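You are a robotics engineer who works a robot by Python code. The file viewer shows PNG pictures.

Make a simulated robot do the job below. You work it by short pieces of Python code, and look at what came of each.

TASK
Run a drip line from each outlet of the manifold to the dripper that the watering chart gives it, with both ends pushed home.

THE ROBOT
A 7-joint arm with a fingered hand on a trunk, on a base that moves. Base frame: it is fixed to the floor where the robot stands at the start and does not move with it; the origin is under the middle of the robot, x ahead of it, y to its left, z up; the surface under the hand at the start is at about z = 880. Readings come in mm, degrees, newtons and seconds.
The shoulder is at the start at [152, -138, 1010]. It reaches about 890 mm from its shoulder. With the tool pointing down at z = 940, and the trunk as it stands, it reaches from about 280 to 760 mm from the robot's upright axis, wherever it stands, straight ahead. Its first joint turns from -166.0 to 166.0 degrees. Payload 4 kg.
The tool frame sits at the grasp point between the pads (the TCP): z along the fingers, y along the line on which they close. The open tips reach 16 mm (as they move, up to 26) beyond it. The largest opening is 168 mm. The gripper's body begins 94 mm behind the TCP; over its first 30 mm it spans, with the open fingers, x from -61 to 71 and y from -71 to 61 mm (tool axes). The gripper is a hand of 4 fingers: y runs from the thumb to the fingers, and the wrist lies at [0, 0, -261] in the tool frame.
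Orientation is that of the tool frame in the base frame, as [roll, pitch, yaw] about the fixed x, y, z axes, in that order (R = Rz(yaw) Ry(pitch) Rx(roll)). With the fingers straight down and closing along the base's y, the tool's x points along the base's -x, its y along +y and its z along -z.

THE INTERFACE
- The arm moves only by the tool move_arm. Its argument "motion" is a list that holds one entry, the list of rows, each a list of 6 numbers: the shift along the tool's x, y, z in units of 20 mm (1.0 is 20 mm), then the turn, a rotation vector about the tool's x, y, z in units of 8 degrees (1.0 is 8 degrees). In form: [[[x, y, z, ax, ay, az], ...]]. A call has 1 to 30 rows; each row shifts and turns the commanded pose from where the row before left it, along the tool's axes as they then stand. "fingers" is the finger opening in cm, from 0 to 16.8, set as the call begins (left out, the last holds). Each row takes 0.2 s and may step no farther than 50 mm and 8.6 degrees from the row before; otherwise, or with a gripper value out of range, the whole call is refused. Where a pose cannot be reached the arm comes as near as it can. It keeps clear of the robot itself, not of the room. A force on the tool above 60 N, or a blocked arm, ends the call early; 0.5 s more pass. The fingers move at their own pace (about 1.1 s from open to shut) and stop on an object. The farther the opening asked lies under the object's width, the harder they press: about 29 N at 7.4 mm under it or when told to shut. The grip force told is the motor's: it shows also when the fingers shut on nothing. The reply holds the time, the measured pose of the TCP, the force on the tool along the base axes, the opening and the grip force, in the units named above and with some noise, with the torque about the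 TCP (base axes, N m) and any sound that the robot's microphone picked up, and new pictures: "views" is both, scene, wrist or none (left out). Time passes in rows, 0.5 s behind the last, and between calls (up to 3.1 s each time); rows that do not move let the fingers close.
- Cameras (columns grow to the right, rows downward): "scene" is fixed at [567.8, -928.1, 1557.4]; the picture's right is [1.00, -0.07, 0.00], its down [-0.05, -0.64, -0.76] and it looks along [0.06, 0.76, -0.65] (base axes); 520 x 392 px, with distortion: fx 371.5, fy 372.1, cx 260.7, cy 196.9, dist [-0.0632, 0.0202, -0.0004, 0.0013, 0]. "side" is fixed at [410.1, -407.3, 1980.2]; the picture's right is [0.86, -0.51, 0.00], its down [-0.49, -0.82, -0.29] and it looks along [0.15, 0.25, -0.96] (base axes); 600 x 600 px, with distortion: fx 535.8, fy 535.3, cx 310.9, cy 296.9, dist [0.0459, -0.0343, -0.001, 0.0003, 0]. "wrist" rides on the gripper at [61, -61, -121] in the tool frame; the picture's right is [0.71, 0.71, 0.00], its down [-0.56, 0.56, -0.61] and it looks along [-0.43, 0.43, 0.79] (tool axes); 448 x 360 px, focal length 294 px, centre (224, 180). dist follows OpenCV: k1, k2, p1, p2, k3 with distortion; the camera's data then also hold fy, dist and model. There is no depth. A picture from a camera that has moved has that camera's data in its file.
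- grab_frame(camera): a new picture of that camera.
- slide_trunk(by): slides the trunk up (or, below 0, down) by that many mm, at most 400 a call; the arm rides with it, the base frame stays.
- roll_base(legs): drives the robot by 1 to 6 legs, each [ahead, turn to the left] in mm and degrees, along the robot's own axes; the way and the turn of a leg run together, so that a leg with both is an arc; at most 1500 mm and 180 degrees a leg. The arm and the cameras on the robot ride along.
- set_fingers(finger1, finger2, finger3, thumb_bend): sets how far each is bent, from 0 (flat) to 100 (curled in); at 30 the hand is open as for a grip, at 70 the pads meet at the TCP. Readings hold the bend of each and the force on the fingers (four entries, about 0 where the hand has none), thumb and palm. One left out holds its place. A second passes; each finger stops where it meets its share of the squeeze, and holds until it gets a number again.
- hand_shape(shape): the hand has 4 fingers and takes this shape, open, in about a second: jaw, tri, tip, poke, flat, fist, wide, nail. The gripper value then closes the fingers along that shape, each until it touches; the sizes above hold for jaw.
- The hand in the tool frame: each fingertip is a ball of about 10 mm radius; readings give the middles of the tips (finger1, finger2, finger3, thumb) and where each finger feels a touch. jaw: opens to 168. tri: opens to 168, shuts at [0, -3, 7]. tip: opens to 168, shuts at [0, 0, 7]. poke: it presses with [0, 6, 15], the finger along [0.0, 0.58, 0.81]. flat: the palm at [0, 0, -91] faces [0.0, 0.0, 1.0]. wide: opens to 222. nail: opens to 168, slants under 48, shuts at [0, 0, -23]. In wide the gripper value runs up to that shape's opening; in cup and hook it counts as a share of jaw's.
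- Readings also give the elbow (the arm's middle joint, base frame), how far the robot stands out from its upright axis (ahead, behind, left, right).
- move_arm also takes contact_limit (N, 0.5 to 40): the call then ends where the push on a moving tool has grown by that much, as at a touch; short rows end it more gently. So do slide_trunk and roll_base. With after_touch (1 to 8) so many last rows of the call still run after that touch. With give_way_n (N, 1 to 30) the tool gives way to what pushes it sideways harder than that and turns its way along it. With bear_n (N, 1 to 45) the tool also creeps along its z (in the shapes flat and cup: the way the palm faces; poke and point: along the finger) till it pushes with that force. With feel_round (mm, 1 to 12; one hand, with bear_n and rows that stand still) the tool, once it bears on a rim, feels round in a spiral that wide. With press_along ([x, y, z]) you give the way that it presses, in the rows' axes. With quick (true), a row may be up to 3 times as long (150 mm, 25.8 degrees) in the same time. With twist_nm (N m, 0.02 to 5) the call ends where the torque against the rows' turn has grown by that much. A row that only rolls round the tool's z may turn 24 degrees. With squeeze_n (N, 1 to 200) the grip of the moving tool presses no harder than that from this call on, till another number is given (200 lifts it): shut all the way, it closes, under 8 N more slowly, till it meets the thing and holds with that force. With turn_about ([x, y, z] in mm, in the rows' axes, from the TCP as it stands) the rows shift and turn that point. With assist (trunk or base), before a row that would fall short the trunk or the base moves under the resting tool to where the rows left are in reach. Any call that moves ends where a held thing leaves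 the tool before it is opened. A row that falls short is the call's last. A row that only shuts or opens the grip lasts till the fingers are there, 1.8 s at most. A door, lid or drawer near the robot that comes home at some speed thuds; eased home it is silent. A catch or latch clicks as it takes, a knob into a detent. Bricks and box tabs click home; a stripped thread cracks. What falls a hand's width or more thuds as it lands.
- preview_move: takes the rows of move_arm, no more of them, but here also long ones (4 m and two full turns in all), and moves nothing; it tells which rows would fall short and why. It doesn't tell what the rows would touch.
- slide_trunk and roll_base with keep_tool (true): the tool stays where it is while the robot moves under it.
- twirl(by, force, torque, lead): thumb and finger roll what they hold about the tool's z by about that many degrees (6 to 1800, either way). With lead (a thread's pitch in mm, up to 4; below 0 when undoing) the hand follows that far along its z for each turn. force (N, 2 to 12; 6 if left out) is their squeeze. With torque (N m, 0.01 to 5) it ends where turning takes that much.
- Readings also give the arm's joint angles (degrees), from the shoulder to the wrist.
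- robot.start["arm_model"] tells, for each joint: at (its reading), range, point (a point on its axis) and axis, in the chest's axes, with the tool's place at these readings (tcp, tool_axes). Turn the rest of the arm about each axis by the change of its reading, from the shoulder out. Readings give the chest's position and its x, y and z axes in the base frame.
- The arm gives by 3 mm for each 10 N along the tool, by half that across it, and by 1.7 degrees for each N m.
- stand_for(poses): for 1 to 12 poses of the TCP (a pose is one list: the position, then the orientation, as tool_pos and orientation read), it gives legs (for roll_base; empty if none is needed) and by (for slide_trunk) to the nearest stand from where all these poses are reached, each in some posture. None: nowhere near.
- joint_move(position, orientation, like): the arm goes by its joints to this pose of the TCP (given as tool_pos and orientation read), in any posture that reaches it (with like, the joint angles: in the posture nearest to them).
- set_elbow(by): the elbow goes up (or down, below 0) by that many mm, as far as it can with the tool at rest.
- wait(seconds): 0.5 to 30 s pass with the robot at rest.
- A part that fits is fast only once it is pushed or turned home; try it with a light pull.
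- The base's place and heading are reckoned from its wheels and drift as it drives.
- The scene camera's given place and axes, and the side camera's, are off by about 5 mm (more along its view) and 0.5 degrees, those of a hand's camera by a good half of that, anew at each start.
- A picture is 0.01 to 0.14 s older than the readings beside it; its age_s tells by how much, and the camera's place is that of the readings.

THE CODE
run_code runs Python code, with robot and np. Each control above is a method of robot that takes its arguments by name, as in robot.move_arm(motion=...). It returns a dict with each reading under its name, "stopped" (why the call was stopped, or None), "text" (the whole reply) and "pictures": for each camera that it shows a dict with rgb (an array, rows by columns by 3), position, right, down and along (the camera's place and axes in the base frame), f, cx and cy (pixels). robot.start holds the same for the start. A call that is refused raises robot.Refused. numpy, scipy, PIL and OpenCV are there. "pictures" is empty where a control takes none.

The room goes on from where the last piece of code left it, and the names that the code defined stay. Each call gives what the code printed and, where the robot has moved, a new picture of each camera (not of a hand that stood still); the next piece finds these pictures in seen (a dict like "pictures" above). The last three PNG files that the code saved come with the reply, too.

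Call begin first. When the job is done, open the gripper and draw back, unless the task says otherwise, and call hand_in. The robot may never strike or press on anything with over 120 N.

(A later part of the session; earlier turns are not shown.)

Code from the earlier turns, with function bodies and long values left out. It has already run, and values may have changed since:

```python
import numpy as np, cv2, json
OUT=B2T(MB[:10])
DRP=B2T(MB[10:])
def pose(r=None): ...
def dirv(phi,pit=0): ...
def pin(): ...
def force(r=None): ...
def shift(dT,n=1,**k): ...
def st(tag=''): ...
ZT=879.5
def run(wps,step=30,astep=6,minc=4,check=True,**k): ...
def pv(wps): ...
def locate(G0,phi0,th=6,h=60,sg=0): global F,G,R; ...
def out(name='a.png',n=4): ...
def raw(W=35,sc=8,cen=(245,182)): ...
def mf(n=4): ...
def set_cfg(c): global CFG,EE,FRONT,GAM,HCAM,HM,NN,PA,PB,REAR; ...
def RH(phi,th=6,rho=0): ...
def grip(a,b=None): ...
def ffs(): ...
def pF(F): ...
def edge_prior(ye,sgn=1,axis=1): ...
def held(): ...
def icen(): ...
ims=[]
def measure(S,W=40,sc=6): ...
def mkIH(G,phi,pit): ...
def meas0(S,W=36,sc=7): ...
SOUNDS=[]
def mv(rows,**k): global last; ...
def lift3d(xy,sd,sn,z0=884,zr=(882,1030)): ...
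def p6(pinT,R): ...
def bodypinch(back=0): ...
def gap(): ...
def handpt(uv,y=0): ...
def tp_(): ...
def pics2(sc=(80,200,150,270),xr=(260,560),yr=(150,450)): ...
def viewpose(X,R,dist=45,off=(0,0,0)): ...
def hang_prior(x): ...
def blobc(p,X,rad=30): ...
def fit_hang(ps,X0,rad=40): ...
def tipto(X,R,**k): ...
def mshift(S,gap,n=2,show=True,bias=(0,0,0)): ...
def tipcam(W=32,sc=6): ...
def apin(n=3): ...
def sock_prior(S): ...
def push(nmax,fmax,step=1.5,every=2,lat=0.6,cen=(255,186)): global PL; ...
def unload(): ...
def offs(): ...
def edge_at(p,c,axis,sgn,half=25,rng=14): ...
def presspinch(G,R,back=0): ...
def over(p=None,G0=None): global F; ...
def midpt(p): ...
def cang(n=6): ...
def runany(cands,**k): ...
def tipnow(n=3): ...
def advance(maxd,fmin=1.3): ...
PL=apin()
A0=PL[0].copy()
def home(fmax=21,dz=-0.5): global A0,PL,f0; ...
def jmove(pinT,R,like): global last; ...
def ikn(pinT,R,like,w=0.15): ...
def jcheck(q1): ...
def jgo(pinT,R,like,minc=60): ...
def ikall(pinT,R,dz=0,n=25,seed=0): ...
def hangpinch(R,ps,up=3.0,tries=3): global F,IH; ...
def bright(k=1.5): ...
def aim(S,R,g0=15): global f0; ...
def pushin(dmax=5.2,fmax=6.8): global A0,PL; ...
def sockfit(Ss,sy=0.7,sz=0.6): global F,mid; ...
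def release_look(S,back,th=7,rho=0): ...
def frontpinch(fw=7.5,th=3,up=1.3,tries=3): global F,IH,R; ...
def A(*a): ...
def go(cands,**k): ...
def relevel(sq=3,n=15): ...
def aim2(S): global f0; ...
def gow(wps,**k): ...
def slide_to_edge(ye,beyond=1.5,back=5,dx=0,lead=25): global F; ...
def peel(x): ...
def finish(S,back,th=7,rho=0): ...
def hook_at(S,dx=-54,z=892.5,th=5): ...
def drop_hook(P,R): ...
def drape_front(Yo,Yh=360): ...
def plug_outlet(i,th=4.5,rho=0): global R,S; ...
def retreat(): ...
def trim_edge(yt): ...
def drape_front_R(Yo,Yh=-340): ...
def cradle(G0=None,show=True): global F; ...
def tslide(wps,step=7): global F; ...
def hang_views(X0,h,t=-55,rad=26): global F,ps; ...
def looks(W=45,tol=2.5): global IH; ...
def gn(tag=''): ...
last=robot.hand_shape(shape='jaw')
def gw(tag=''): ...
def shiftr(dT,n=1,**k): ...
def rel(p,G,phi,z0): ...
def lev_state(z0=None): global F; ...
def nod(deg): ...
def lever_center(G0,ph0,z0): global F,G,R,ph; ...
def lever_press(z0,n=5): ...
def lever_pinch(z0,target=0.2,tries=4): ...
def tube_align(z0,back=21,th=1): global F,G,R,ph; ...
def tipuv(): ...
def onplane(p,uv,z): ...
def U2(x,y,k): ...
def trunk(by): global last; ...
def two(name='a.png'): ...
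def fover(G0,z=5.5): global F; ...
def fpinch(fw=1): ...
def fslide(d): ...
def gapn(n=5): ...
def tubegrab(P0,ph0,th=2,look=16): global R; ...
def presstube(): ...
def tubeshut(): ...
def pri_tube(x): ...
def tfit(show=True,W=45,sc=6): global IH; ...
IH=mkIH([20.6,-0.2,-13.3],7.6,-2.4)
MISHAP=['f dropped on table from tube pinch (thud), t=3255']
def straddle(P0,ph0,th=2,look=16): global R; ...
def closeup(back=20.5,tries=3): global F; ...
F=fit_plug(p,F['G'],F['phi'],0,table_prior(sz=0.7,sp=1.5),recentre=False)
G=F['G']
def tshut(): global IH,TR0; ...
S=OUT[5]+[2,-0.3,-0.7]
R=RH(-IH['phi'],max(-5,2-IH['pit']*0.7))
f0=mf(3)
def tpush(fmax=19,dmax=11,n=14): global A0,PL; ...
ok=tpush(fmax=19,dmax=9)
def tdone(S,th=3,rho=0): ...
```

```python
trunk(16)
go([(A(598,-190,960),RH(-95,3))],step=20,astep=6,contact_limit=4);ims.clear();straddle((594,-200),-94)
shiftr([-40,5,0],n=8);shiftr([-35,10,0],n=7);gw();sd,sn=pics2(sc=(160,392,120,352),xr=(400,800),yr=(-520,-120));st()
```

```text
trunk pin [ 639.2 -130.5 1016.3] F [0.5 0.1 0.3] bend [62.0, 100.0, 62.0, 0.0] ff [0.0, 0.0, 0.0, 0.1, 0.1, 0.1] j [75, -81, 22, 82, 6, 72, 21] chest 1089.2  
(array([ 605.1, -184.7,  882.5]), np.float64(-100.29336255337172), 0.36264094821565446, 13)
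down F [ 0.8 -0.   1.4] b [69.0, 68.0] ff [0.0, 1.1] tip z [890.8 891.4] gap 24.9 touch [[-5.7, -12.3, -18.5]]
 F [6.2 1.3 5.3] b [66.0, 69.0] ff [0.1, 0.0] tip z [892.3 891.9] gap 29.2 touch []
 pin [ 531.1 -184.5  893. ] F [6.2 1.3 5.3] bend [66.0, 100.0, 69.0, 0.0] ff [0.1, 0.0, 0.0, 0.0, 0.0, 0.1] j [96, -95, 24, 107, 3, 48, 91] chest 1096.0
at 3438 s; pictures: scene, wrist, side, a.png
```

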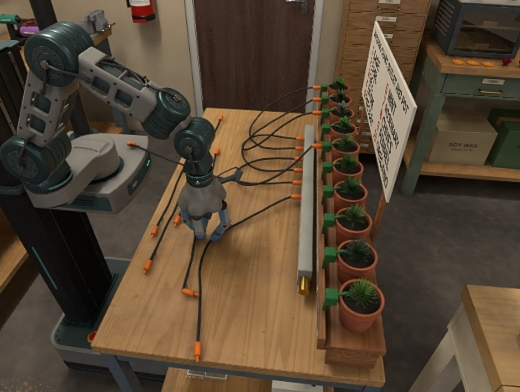

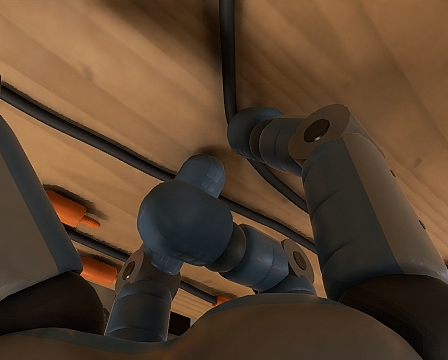

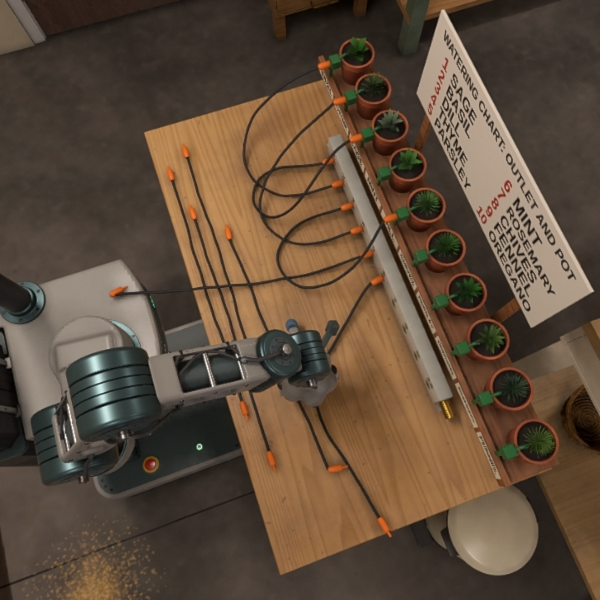

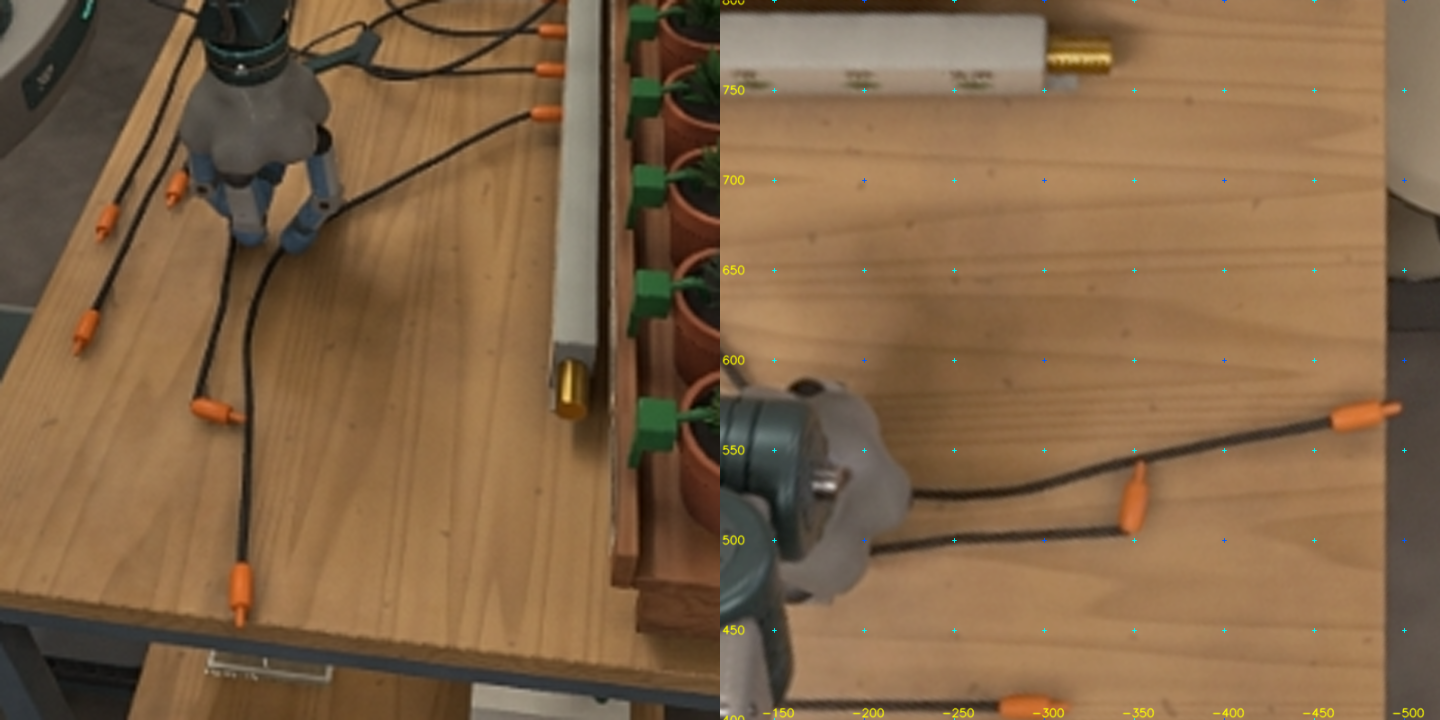

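```python
MISHAP.append('f tube pulled 6 N while sweeping, t=3436')
shift([5,3,0.5],n=3);gw();shift([2,1,4],n=3);gw();grip(62);shift([0,0,40],n=5);gw()
go([(A(560,-380,980),RH(-85,2))],step=20,contact_limit=4);sd,sn=pics2(sc=(160,392,120,352),xr=(400,800),yr=(-520,20));st()
```

```text
F [2.1 1.5 2. ] b [67.0, 69.0] ff [0.0, 0.0] tip z [892.2 892.2] gap 27.1 touch []
 F [ 1.  -0.2 -0.2] b [68.0, 69.0] ff [0.0, 0.0] tip z [894. 893.] gap 24.8 touch []
 F [ 0.2 -0.3  0.1] b [62.0, 62.0] ff [0.1, 0.0] tip z [936.  935.2] gap 52.5 touch []
 pin [ 558.7 -381.2  980.8] F [ 0.3  0.5 -0.6] bend [62.0, 100.0, 62.0, 0.0] ff [0.0, 0.0, 0.0, 0.1, 0.1, 0.0] j [93, -67, 32, 76, 5, 71, 55] chest 1099.9
at 3452 s; pictures: scene, wrist, side, a.png
```

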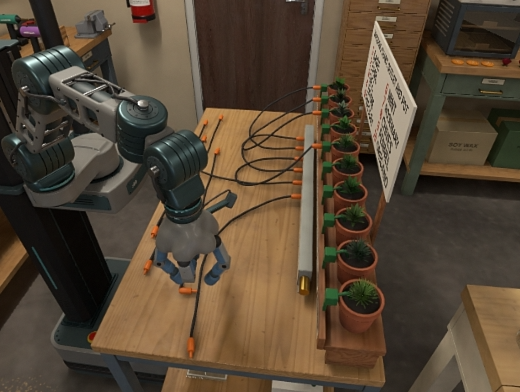

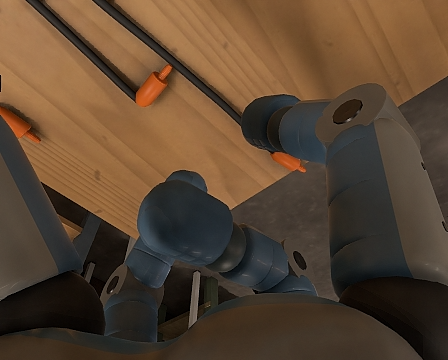

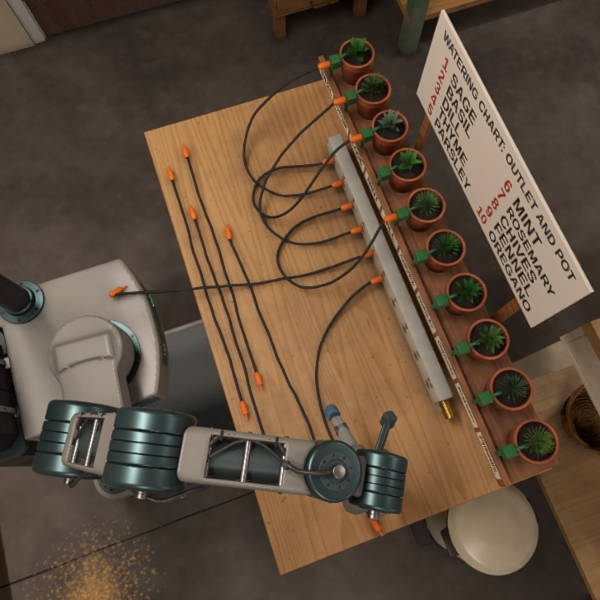

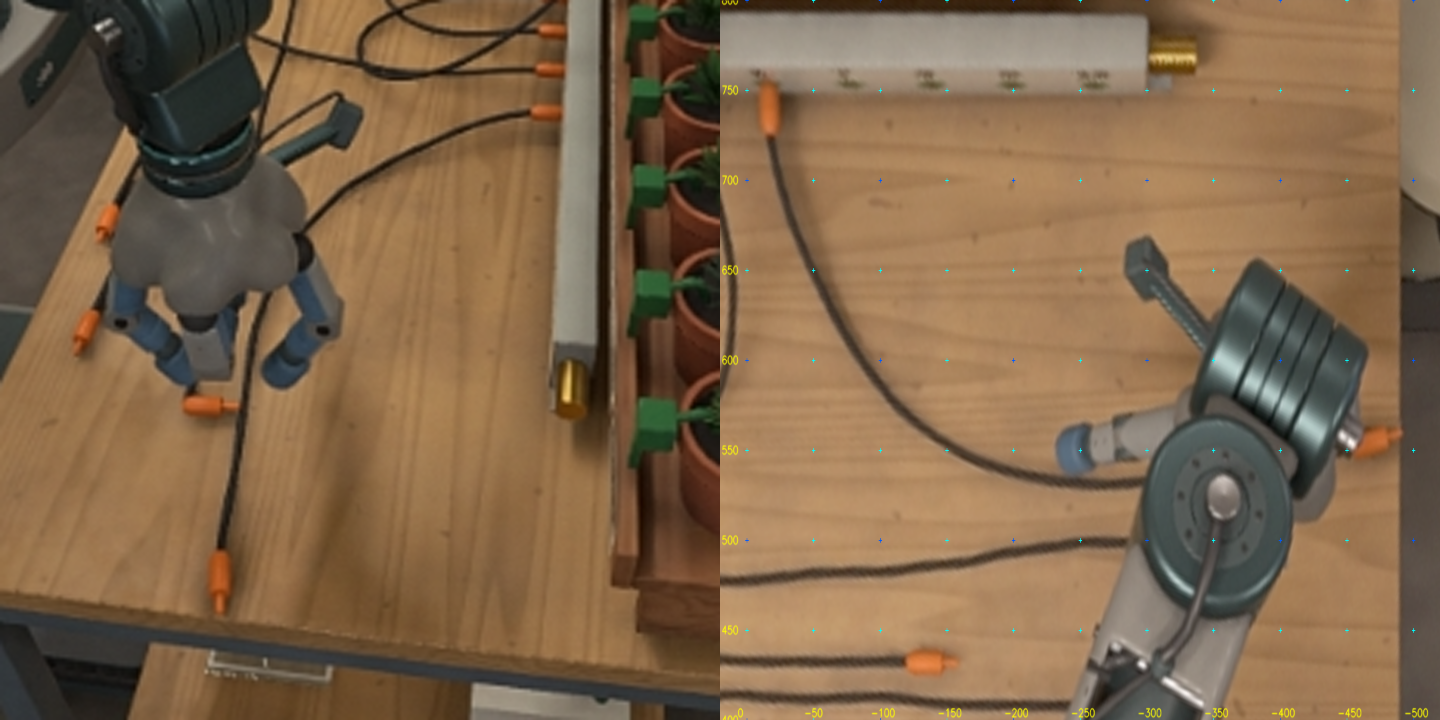

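```python
def tpick(G0,phi0,back=22,th=1,loc=True):
    global F,R,G
    if loc: grip(58);locate(G0,phi0,th=th,h=55)
    tube_align(ZT,back=back,th=th);grip(67);shift([0,0,-5.5],n=8,contact_limit=1.8);gw('down')
    tp,Rr=pose();zt=(tp+np.array(last['fingertips'])@Rr.T)[[PA,PB],2].mean()
    if zt>ZT+13: shift([0,0,ZT+11.5-zt],n=3,contact_limit=2.5)
    closeup(back,tries=2);tshut();shiftr([0,0,20],n=6);robot.wait(seconds=0.5);p,Fh=tfit(sc=5,W=50);gw('up')
    if Fh is None or Fh['rms']>0.4 or abs(Fh['pit'])>15: raise RuntimeError('not held')
ims.clear()
try: tpick((556,-470),-78)
finally: out(n=3)
```

```text
G [ 561.1 -467.7  884.2] phi -76.1 pit -0.8 rms 0.23 n 124
G [ 560.2 -468.3  886.1] phi -76.0 pit -1.1 rms 0.23 n 114
G [ 561.1 -468.1  886.7] phi -75.8 pit 0.0 rms 0.18 n 94
G [ 561.  -469.1  886.8] phi -75.8 pit 0.2 rms 0.24 n 114
[[ -21.5   20.3   23. ]
 [ -45.    -1.9   82.7]
 [ -21.3  -24.3   23.1]
 [-147.3   -3.2   43. ]]
down F [-0.3 -0.3  0. ] b [67.0, 67.0] ff [0.4, 0.2] tip z [891.2 890.8] gap 32.3 touch [[-5.5, 16.0, -18.5]]
   rel [-20.8   1.7  10.4] phi -76.2 rms 0.19
   rel [-24.1  -0.4  11.7] phi -76.0 rms 0.25
   rear in hand [  7.8   1.1 -10.2]
72 F [-0.2  0.3  0.3] b [70.0, 69.0] ff [0.1, 0.0] tip z [890.8 890.8] gap 21.4 touch []
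shut F [-0.2  0.1 -0.1] b [70.0, 70.0] ff [0.2, 0.0] tip z [891.8 890.8] gap 21.3 touch []
    hand: tip [ 48.3   4.4 -10.7] yaw 7.1 pit -0.5 rms 0.19 n 84 gap 21.3
up F [ 0.   0.1 -0. ] b [70.0, 70.0] ff [0.4, 0.0] tip z [912.7 911.7] gap 21.3 touch [[6.6, 4.3, -9.4]]
at 3471 s; pictures: scene, wrist, side, a.png
```

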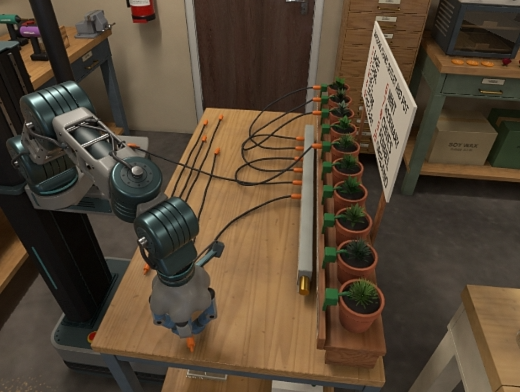

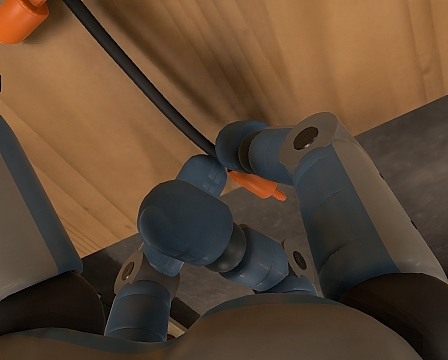

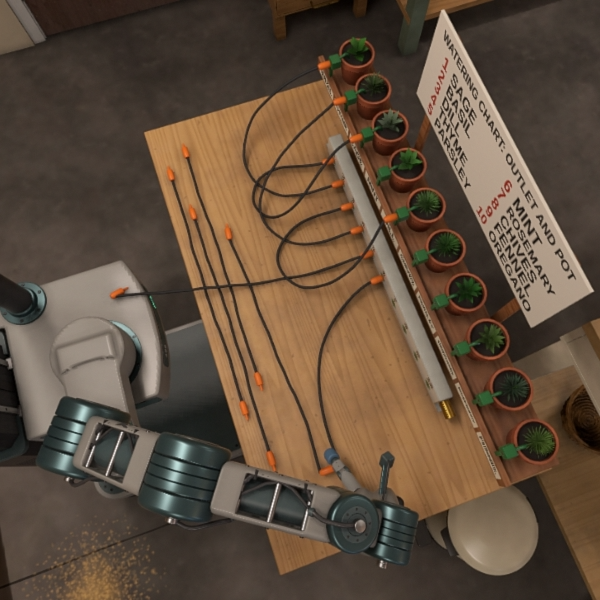

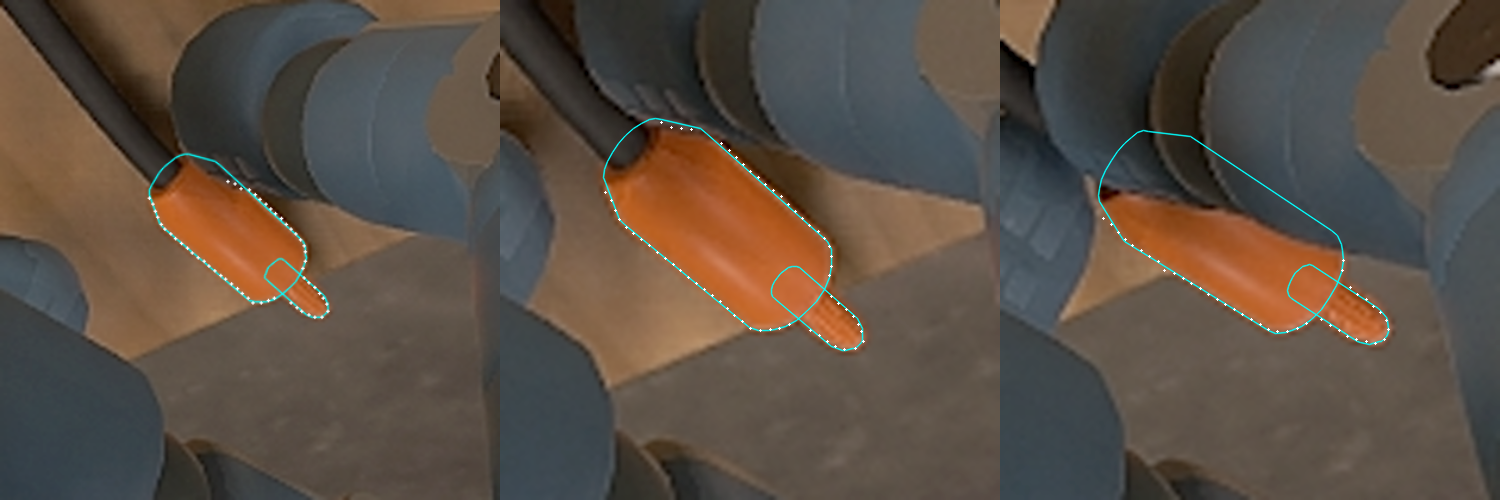

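```python
def carry(wps,step=12,**k):
    for w in wps:
        gow([w],step=step,astep=4,**k);f=force()
        print('  ',pin().round(),'F',f,'b',last['bend'][PA],last['bend'][PB],gap()[0],np.round(last['joint angles']).astype(int).tolist())
        if np.linalg.norm(f)>4: raise RuntimeError('force')
w=[(A(575,-430,975),RH(-62,8)),(A(620,-280,1070),RH(-35,14)),(A(650,-100,1130),RH(-10,14)),(A(670,60,1120),RH(5,10)),(A(700,151,1060),RH(0,4))]
print(pv(w));ims.clear();carry(w);tfit(sc=5,W=50);out('b.png');pics2(sc=(60,260,160,360),xr=(450,850),yr=(-150,250))
```

```text
('every row is in reach', (48.5, 'f3', 'table'))
   [ 577. -430.  974.] F [ 0.3  0.1 -0.6] b 70.0 70.0 21.3 [91, -63, 33, 74, 12, 65, 23]
   [ 616. -279. 1070.] F [ 0.1  0.2 -0.6] b 70.0 70.0 21.3 [87, -80, 18, 80, 18, 69, 10]
   [ 651. -101. 1132.] F [-0.5  0.8  0.6] b 70.0 70.0 21.3 [65, -81, 10, 77, 31, 78, -5]
   [ 667.   61. 1119.] F [ 0.   1.  -1.1] b 70.0 70.0 21.3 [40, -74, 14, 73, 38, 82, -10]
   [ 701.  150. 1060.] F [-0.8 -0.2 -0.8] b 70.0 70.0 21.3 [33, -70, 33, 56, 35, 86, 2]
    hand: tip [48.7  4.2 -9.6] yaw 6.9 pit 1.0 rms 0.33 n 79 gap 21.3
at 3487 s; pictures: scene, wrist, side, b.png, a.png
```

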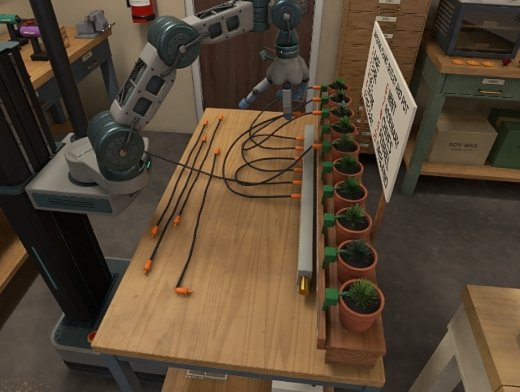

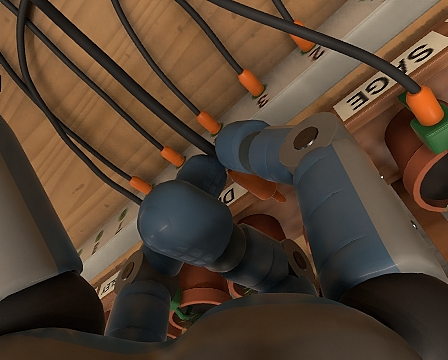

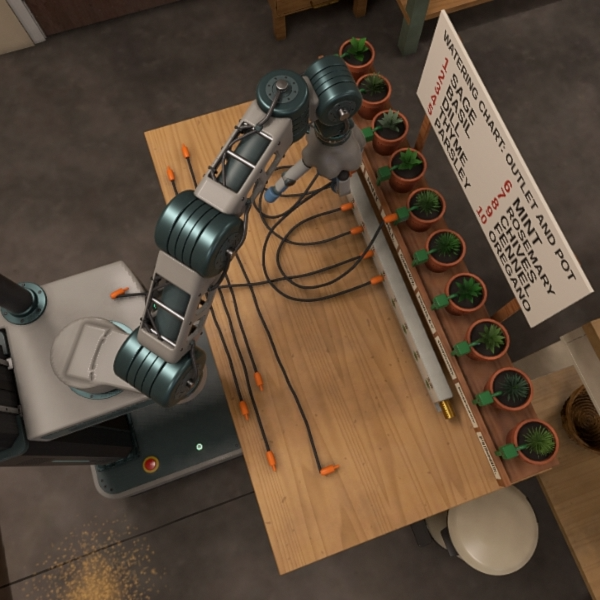

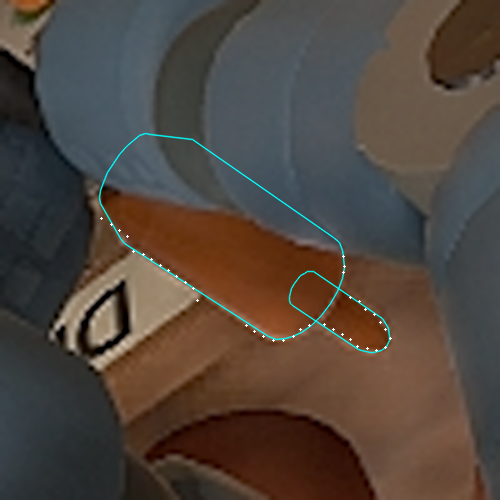

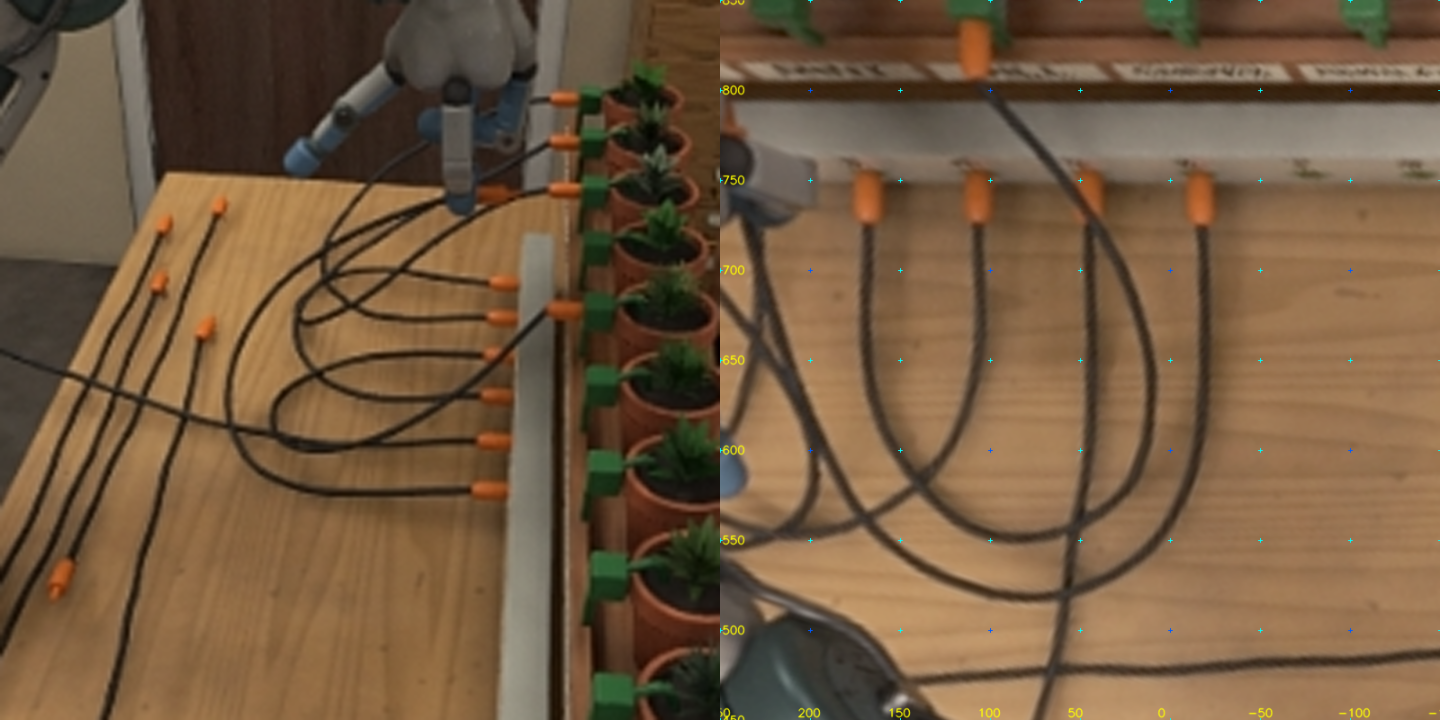

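```python
def taim(S,rho=0,th0=0.5,far=None):
    global R,f0
    R=RH(-np.clip(IH['phi'],-12,12),float(np.clip(th0-IH['pit'],-5,25)),rho)
    w=[tipto(S+[-24,0,3],R),tipto(S+[-12,0,0],R)]
    gow(w,step=6,contact_limit=3,minc=2);old=IH;tfit(show=False)
    mshift(S,6,show=False);mshift(S,3.0);f0=mf(3)
    for i in range(6):
        shift([2.0,0,0],n=3);f=mf(3)-f0;e=tipnow(2)-S;print(i,'tip-S',e,'F',f,ffs(),gap()[0])
        if f[0]<-1.4: break
    raw(32,6,(268,188));return f[0]<-1.4,e[0]
def tpush(fmax=19,dmax=15,n=18):
    global PL,A0
    PL=apin();A0=PL[0].copy();n0=len(SOUNDS);snapped=False
    for i in range(n):
        P_,f=PL;e=P_-A0;c=np.clip(-0.35*e[1:]*(np.abs(e[1:])>0.8),-0.6,0.6)
        r=shift([1.5,c[0],c[1]],n=2);PL=apin(2);P_,f=PL
        print('  in',(P_-A0).round(1),'F',(f-f0).round(1),gap()[0],ffs())
        if snapped: break
        snapped=any('snap' in s_[1] for s_ in SOUNDS[n0:])
        if f0[0]-f[0]>fmax or (P_-A0)[0]>dmax: break
    raw(32,6,(268,188));return snapped
ims.clear();S=DRP[3]+[3,0,-1.7]
try: ok,dx=taim(S)
finally: out()
```

```text
hand: tip [ 49.2   4.1 -10. ] yaw 6.8 pit 0.2 rms 0.26 n 85 gap 21.3
   tip-socket [-12.4   1.1   0.6] yaw 0.1 pit -0.3 S-model [ 0.  -2.  -0.3] score 19
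   tip-socket [-7.1  0.7 -0.5] yaw 0.2 pit -0.3 S-model [ 0.  -2.3 -2.2] score 24
0 tip-S [ 1.5 -1.4 -2.5] F [-0.4  0.3 -0. ] [0.3, 0.0] 21.3
1 tip-S [ 3.5 -1.4 -0.1] F [-0.1 -0.   0.1] [0.4, 0.0] 21.3
2 tip-S [ 4.3 -2.2 -1.3] F [-2.3 -0.  -0.1] [0.6, 0.0] 21.3
at 3501 s; pictures: scene, wrist, side, a.png
```

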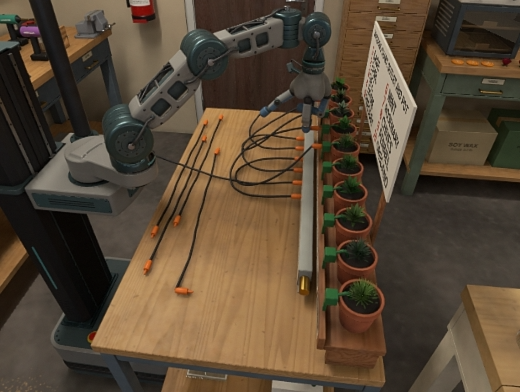

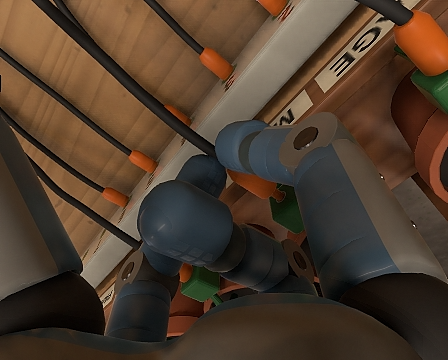

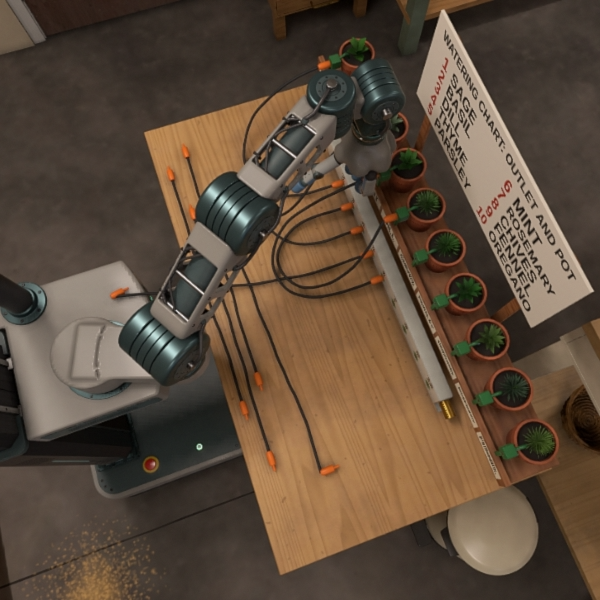

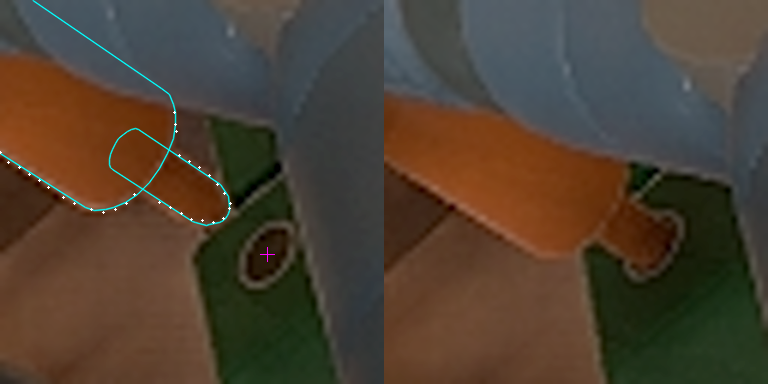

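```python
ims.clear()
try:
    ok=tpush();print('SNAPPED' if ok else 'NO SNAP')
    if ok: tdone(S+[0,-2,-1])
finally: out()
```

```text
in [1.2 2.  1.5] F [-3.4 -0.2 -0.3] 19.6 [0.7, 0.1]
  in [2.7 0.8 0.7] F [-3.   0.2 -0.6] 19.6 [0.6, 0.0]
  in [ 3.5  1.1 -0.7] F [-4.7  0.2 -0.1] 19.6 [0.9, 0.0]
  in [ 3.9  0.8 -0.8] F [-5.4  0.2 -0.1] 19.6 [1.2, 0.0]
  in [ 4.9 -0.4 -0.5] F [-7.6  0.1 -0.4] 19.6 [1.5, 0.1]
STOPPED: stopped in row 2: the held thing left the tool; the commanded pose is now the measured one
  in [ 6.4  1.5 -1.5] F [-7.6 -0.  -0.4] 19.6 [0.9, 0.1]
  in [ 4.9 -1.   0.7] F [-6.5 -0.1 -0.1] 19.6 [1.2, 0.0]
  in [8.2 1.4 2.6] F [-9.   0.4  0.3] 19.6 [1.4, 0.3]
  in [7.2 0.  0.8] F [-11.1   0.3  -0.2] 19.6 [2.0, 0.6]
  in [8.9 2.3 0.7] F [-9.3  0.8  0.2] 18.1 [2.5, 0.8]
   >> heard: snap
  in [10.5  0.4 -0.9] F [-9.9  0.9  0.3] 18.4 [3.2, 0.6]
  in [11.1  1.  -0.6] F [-10.7   0.7   0.5] 18.4 [3.2, 0.8]
SNAPPED
STOPPED: stopped in row 2: the held thing left the tool; the commanded pose is now the measured one
G [ 785.4  149.3 1018.1] phi 0.5 pit -0.3 rms 0.16 n 98
G-mid [ 25.9   1.7 -10.7]
G-S [-15.4   0.2   0. ]
at 3531 s; pictures: scene, wrist, side, a.png
```

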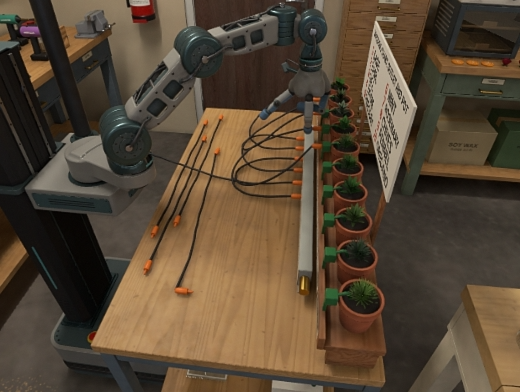

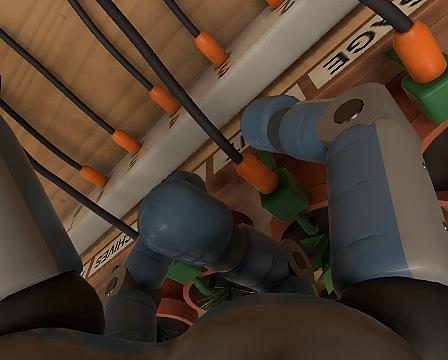

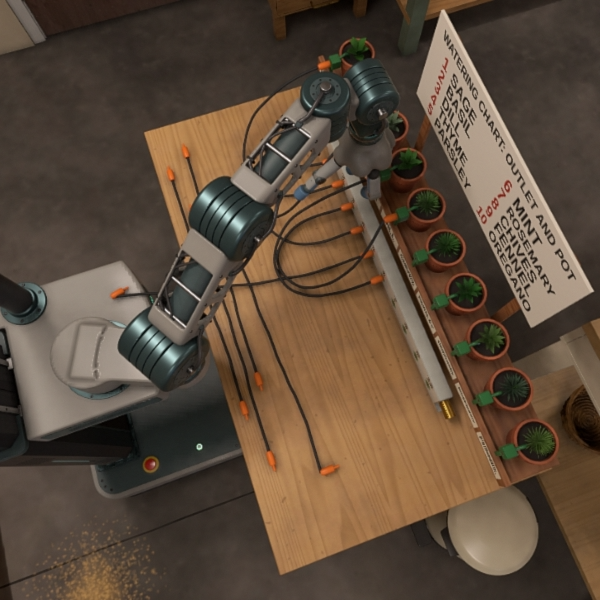

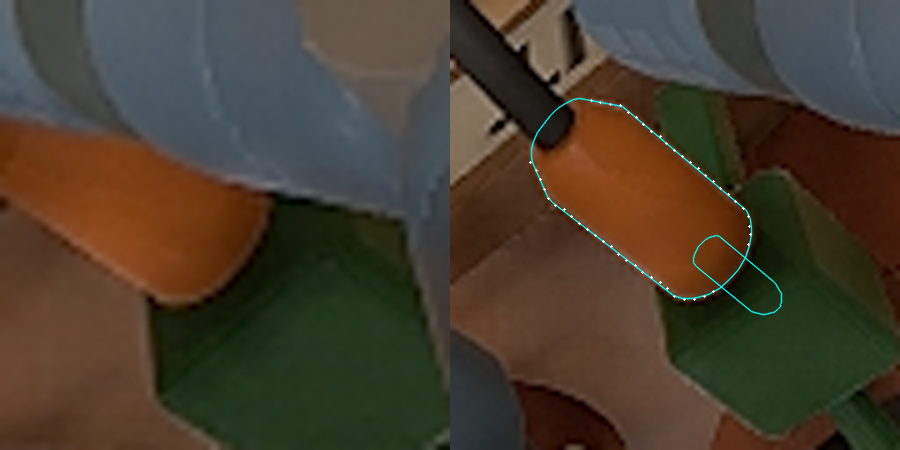

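```python
shift([-14,0,40],n=5,contact_limit=3)
go([(A(680,80,1130),RH(0,5)),(A(580,-200,1060),RH(0,4)),(A(520,-340,980),RH(0,2))],step=25)
def unfold(G0,phi0,phit,fw=3,pull=6):
    "turn a lying plug about its rear end to the heading phit"
    global F,G,R
    grip(58);locate(G0,phi0,th=1,h=55);presspinch(G,R,-fw);ph0=F['phi'];rear=G-dirv(ph0)*14
    dphi=(phit-ph0);n=max(1,int(abs(dphi)/32+0.99));w=[]
    for u in np.linspace(0,1,n+1)[1:]:
        h=ph0+dphi*u;q=rear+dirv(phit)*pull*u+dirv(h)*(14+fw);w.append((q[0],q[1],h))
    for x,y,h in w:
        z=0.5*(pin()[2]+892.4);gow([(A(x,y,z),RH(h,1))],step=5,astep=3,minc=-20)
    F['phi']=h;over(G0=A(x,y,886.5)-dirv(h)*fw);grip(65);grip(64);shift([0,0,14],n=3);over()
ims.clear()
try: unfold((515,-347),8,-88);tpick(None,None,loc=False)
finally: out(n=3)
```

```text
G [ 510.7 -349.9  884.6] phi -0.2 pit -0.7 rms 0.38 n 119
G [ 511.9 -349.9  886.2] phi 0.7 pit -0.2 rms 0.25 n 108
STOPPED: stopped in row 1: the held thing left the tool; the commanded pose is now the measured one
held pin [ 514.6 -350.6  893.5] F [-0.2  0.3  2.6] b [68.0, 68.0] ff [4.7, 4.5] tips [13.1 -8.7] [-13.5  -7.1] gap 26.7 touch [[0.3, 6.3, -11.5], [-0.3, -6.1, -11.5]] 
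G [ 500.9 -369.8  886.8] phi -85.5 pit 0.3 rms 0.25 n 90
G [ 500.6 -368.1  886.1] phi -86.2 pit -2.2 rms 0.24 n 131
G [ 500.1 -367.7  886.8] phi -85.9 pit 0.2 rms 0.20 n 108
G [ 499.7 -368.9  886.7] phi -85.9 pit 0.2 rms 0.25 n 124
[[ -23.8   22.5   22.7]
 [ -47.4    0.8   83.4]
 [ -23.8  -21.5   23.5]
 [-149.5    0.6   43.1]]
down F [-0.4  0.4  0.8] b [67.0, 67.0] ff [0.2, 0.2] tip z [890.8 890.9] gap 31.6 touch []
   rel [-20.8  -0.8  10.6] phi -85.9 rms 0.21
   rel [-21.5   0.1  10. ] phi -86.0 rms 0.26
   rear in hand [  7.2  -0.3 -10. ]
72 F [ 0.   0.2 -0.2] b [70.0, 70.0] ff [0.0, 0.0] tip z [892.5 891.4] gap 20.9 touch []
shut F [-0.2 -0.2 -0. ] b [70.0, 70.0] ff [0.2, 0.1] tip z [892.5 891.7] gap 20.2 touch []
    hand: tip [ 48.1   5.9 -11.4] yaw 8.0 pit -1.9 rms 0.20 n 86 gap 20.2
up F [ 0.  -0.1 -0.5] b [70.0, 70.0] ff [0.0, 0.1] tip z [911.9 911.1] gap 20.2 touch []
at 3575 s; pictures: scene, wrist, side, a.png
```

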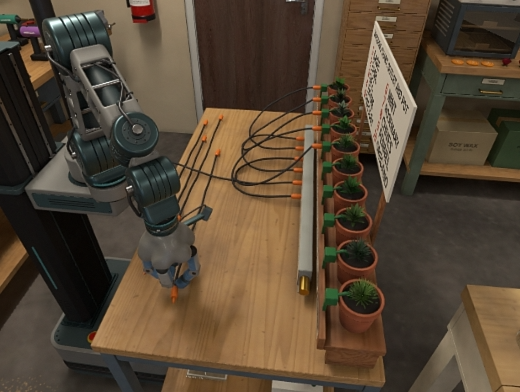

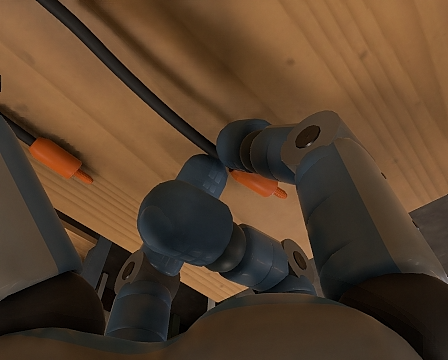

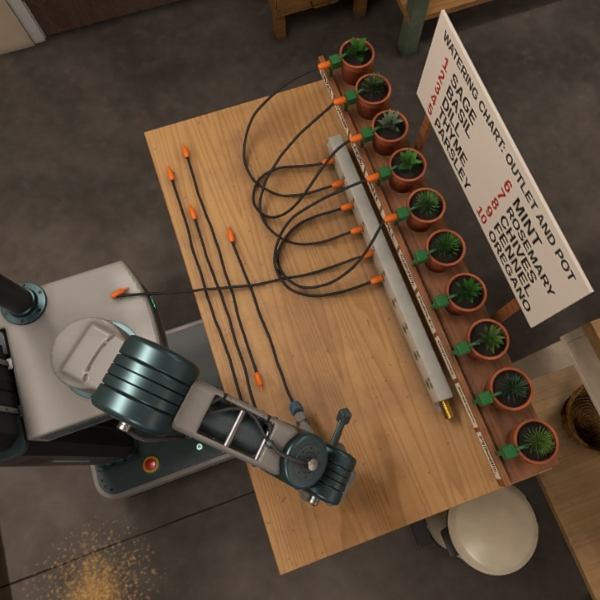

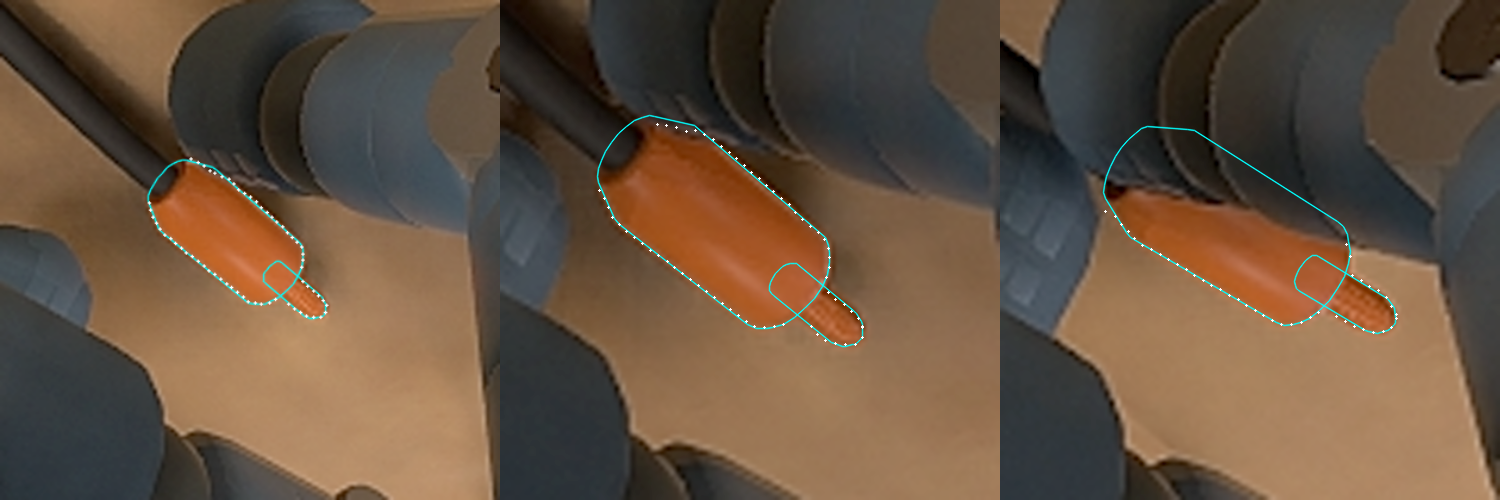

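```python
ims.clear();S=OUT[7]+[2,-0.8,-0.7]
w=[(A(540,-340,925),RH(-65,2)),(A(610,-260,925),RH(-30,2)),(A(660,-170,918),RH(-10,2))]
print(pv(w));carry(w);tfit(show=False)
try:
    ok,dx=taim(S)
    if ok and 2.5<dx<7.5:
        ok=tpush();print('SNAPPED' if ok else 'NO SNAP')
        if ok: tdone(S)
finally: out()
```

```text
('every row is in reach', (41.6, 'f1', 'table'))
   [ 539. -340.  925.] F [0.1 0.2 0.3] b 70.0 70.0 20.2 [46, -7, 11, 117, 1, 50, 25]
   [ 612. -259.  926.] F [-0.1  0.6 -0.5] b 70.0 70.0 20.2 [40, -16, 13, 114, 0, 51, 5]
   [ 659. -170.  918.] F [ 0.1  0.1 -0.5] b 70.0 70.0 20.2 [33, -21, 16, 111, 0, 50, -2]
    hand: tip [ 48.3   6.5 -11.5] yaw 8.1 pit -1.9 rms 0.23 n 85 gap 20.2
    hand: tip [ 48.5   6.2 -11.5] yaw 8.0 pit -2.1 rms 0.31 n 86 gap 20.2
Traceback (most recent call last):
  File "code329", line 5, in <module>
    ok,dx=taim(S)
          ~~~~^^^
  File "code326", line 6, in taim
    mshift(S,6,show=False);mshift(S,3.0);f0=mf(3)
    ~~~~~~^^^^^^^^^^^^^^^^
  File "code133", line 9, in mshift
    if not es: raise RuntimeError('socket not seen, score %.0f'%sc_)
               ^^^^^^^^^^^^^^^^^^^^^^^^^^^^^^^^^^^^^^^^^^^^^^^^^^^^^
RuntimeError: socket not seen, score 11
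at 3589 s; pictures: scene, wrist, side
```

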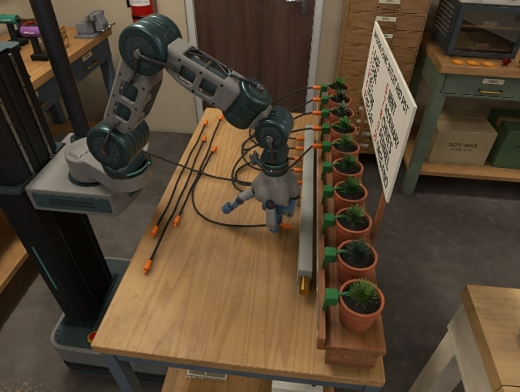

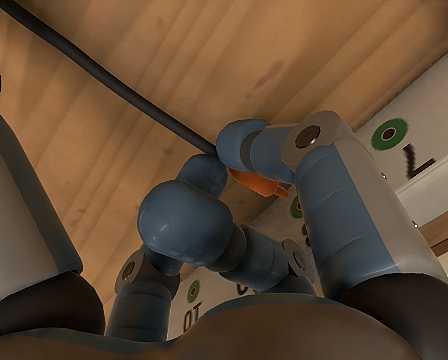

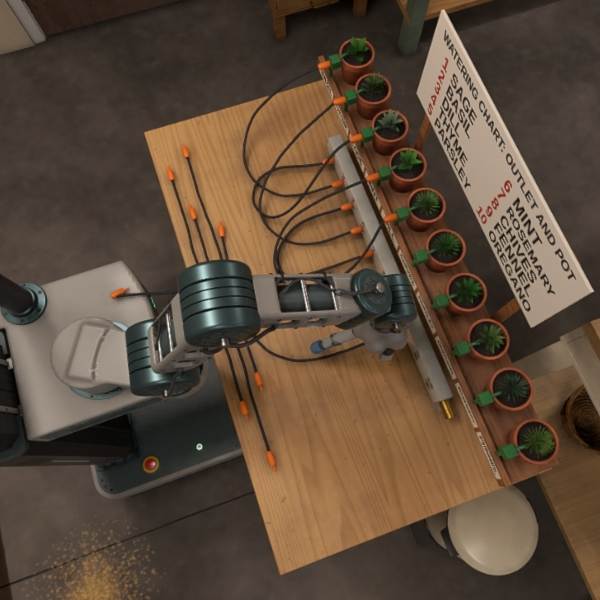

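```python
def taim(S,rho=0,th0=0.5,near=False):
    global R,f0
    R=RH(-np.clip(IH['phi'],-12,12),float(np.clip(th0-IH['pit'],-5,25)),rho)
    w=[tipto(S+[-24,0,3],R),tipto(S+[-12,0,0],R),tipto(S+[-6.5,0,0],R)]
    gow(w[2:] if near else w,step=5,contact_limit=3,minc=2);tfit(show=False)
    mshift(S,5,show=False);mshift(S,3.0);f0=mf(3)
    for i in range(6):
        shift([2.0,0,0],n=3);f=mf(3)-f0;e=tipnow(2)-S;print(i,'tip-S',e,'F',f,ffs(),gap()[0])
        if f[0]<-1.4: break
    raw(32,6,(268,188));return f[0]<-1.4,e[0]
def tplug(S,rho=0,near=False,th=3):
    try:
        ok,dx=taim(S,rho,near=near)
        if not(ok and 2.5<dx<7.5): raise RuntimeError('not in the hole? %.1f'%dx)
        ok=tpush();print('SNAPPED' if ok else 'NO SNAP')
        if not ok: raise RuntimeError('no snap')
        tdone(S,th,rho)
    finally: out()
ims.clear();tplug(S,near=True)
```

```text
hand: tip [ 48.4   6.5 -11.2] yaw 8.3 pit -1.5 rms 0.31 n 85 gap 20.2
   tip-socket [-7.   0.   0.1] yaw 0.3 pit 0.9 S-model [ 0.  -0.3  1.1] score 27
   tip-socket [-5.   0.5 -1.1] yaw 0.4 pit 0.9 S-model [ 0.  -0.3  0.6] score 25
0 tip-S [-1.5  0.3  1.3] F [ 0.2 -0.7 -0.1] [0.2, 0.0] 20.2
1 tip-S [ 1.7 -0.1  1.3] F [-0.1 -0.9 -0.2] [0.2, 0.1] 20.2
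2 tip-S [ 4.2 -0.2  0.7] F [-0.3 -0.3 -0.3] [0.1, 0.0] 20.2
3 tip-S [ 4.3 -1.7  2.4] F [-2.9 -0.3 -0.2] [0.5, 0.0] 19.1
  in [ 1.6  0.6 -0.7] F [-3.4 -0.4 -0.1] 19.1 [0.6, 0.1]
  in [ 2.1  0.8 -1. ] F [-4.  -0.3 -0.1] 17.9 [0.9, 0.1]
  in [ 3.8  1.4 -1.2] F [-4.7 -0.7 -0. ] 17.2 [0.8, 0.0]
  in [ 4.  -1.   0.6] F [-6.1 -0.7 -0.3] 17.2 [1.2, 0.1]
  in [5.8 0.9 0.5] F [-7.2 -0.   0.3] 17.2 [1.2, 0.1]
  in [ 6.9  1.2 -1. ] F [-8.1 -0.2 -0.1] 17.2 [1.6, 0.0]
  in [ 7.1  1.5 -0.1] F [-10.   -0.4   0.1] 17.2 [1.6, 0.0]
  in [10.5  0.3  0.6] F [-7.1  0.4  0.4] 12.2 [11.1, 10.0]
  in [10.7  0.2  0.2] F [-9.6  0.8  1.1] 12.2 [12.0, 10.2]
  in [12.4  0.5 -0. ] F [-8.1  0.8  1.4] 13.7 [10.9, 9.9]
  in [13.4  1.3  0.8] F [-9.6  0.9  0.8] 13.7 [11.7, 10.5]
  in [17.  -0.   2.8] F [-5.4  0.6  4.2] 12.6 [10.1, 9.6]
NO SNAP
Traceback (most recent call last):
  File "code330", line 19, in <module>
    ims.clear();tplug(S,near=True)
                ~~~~~^^^^^^^^^^^^^
  File "code330", line 16, in tplug
    if not ok: raise RuntimeError('no snap')
               ^^^^^^^^^^^^^^^^^^^^^^^^^^^^^
RuntimeError: no snap
at 3627 s; pictures: scene, wrist, side, a.png
```

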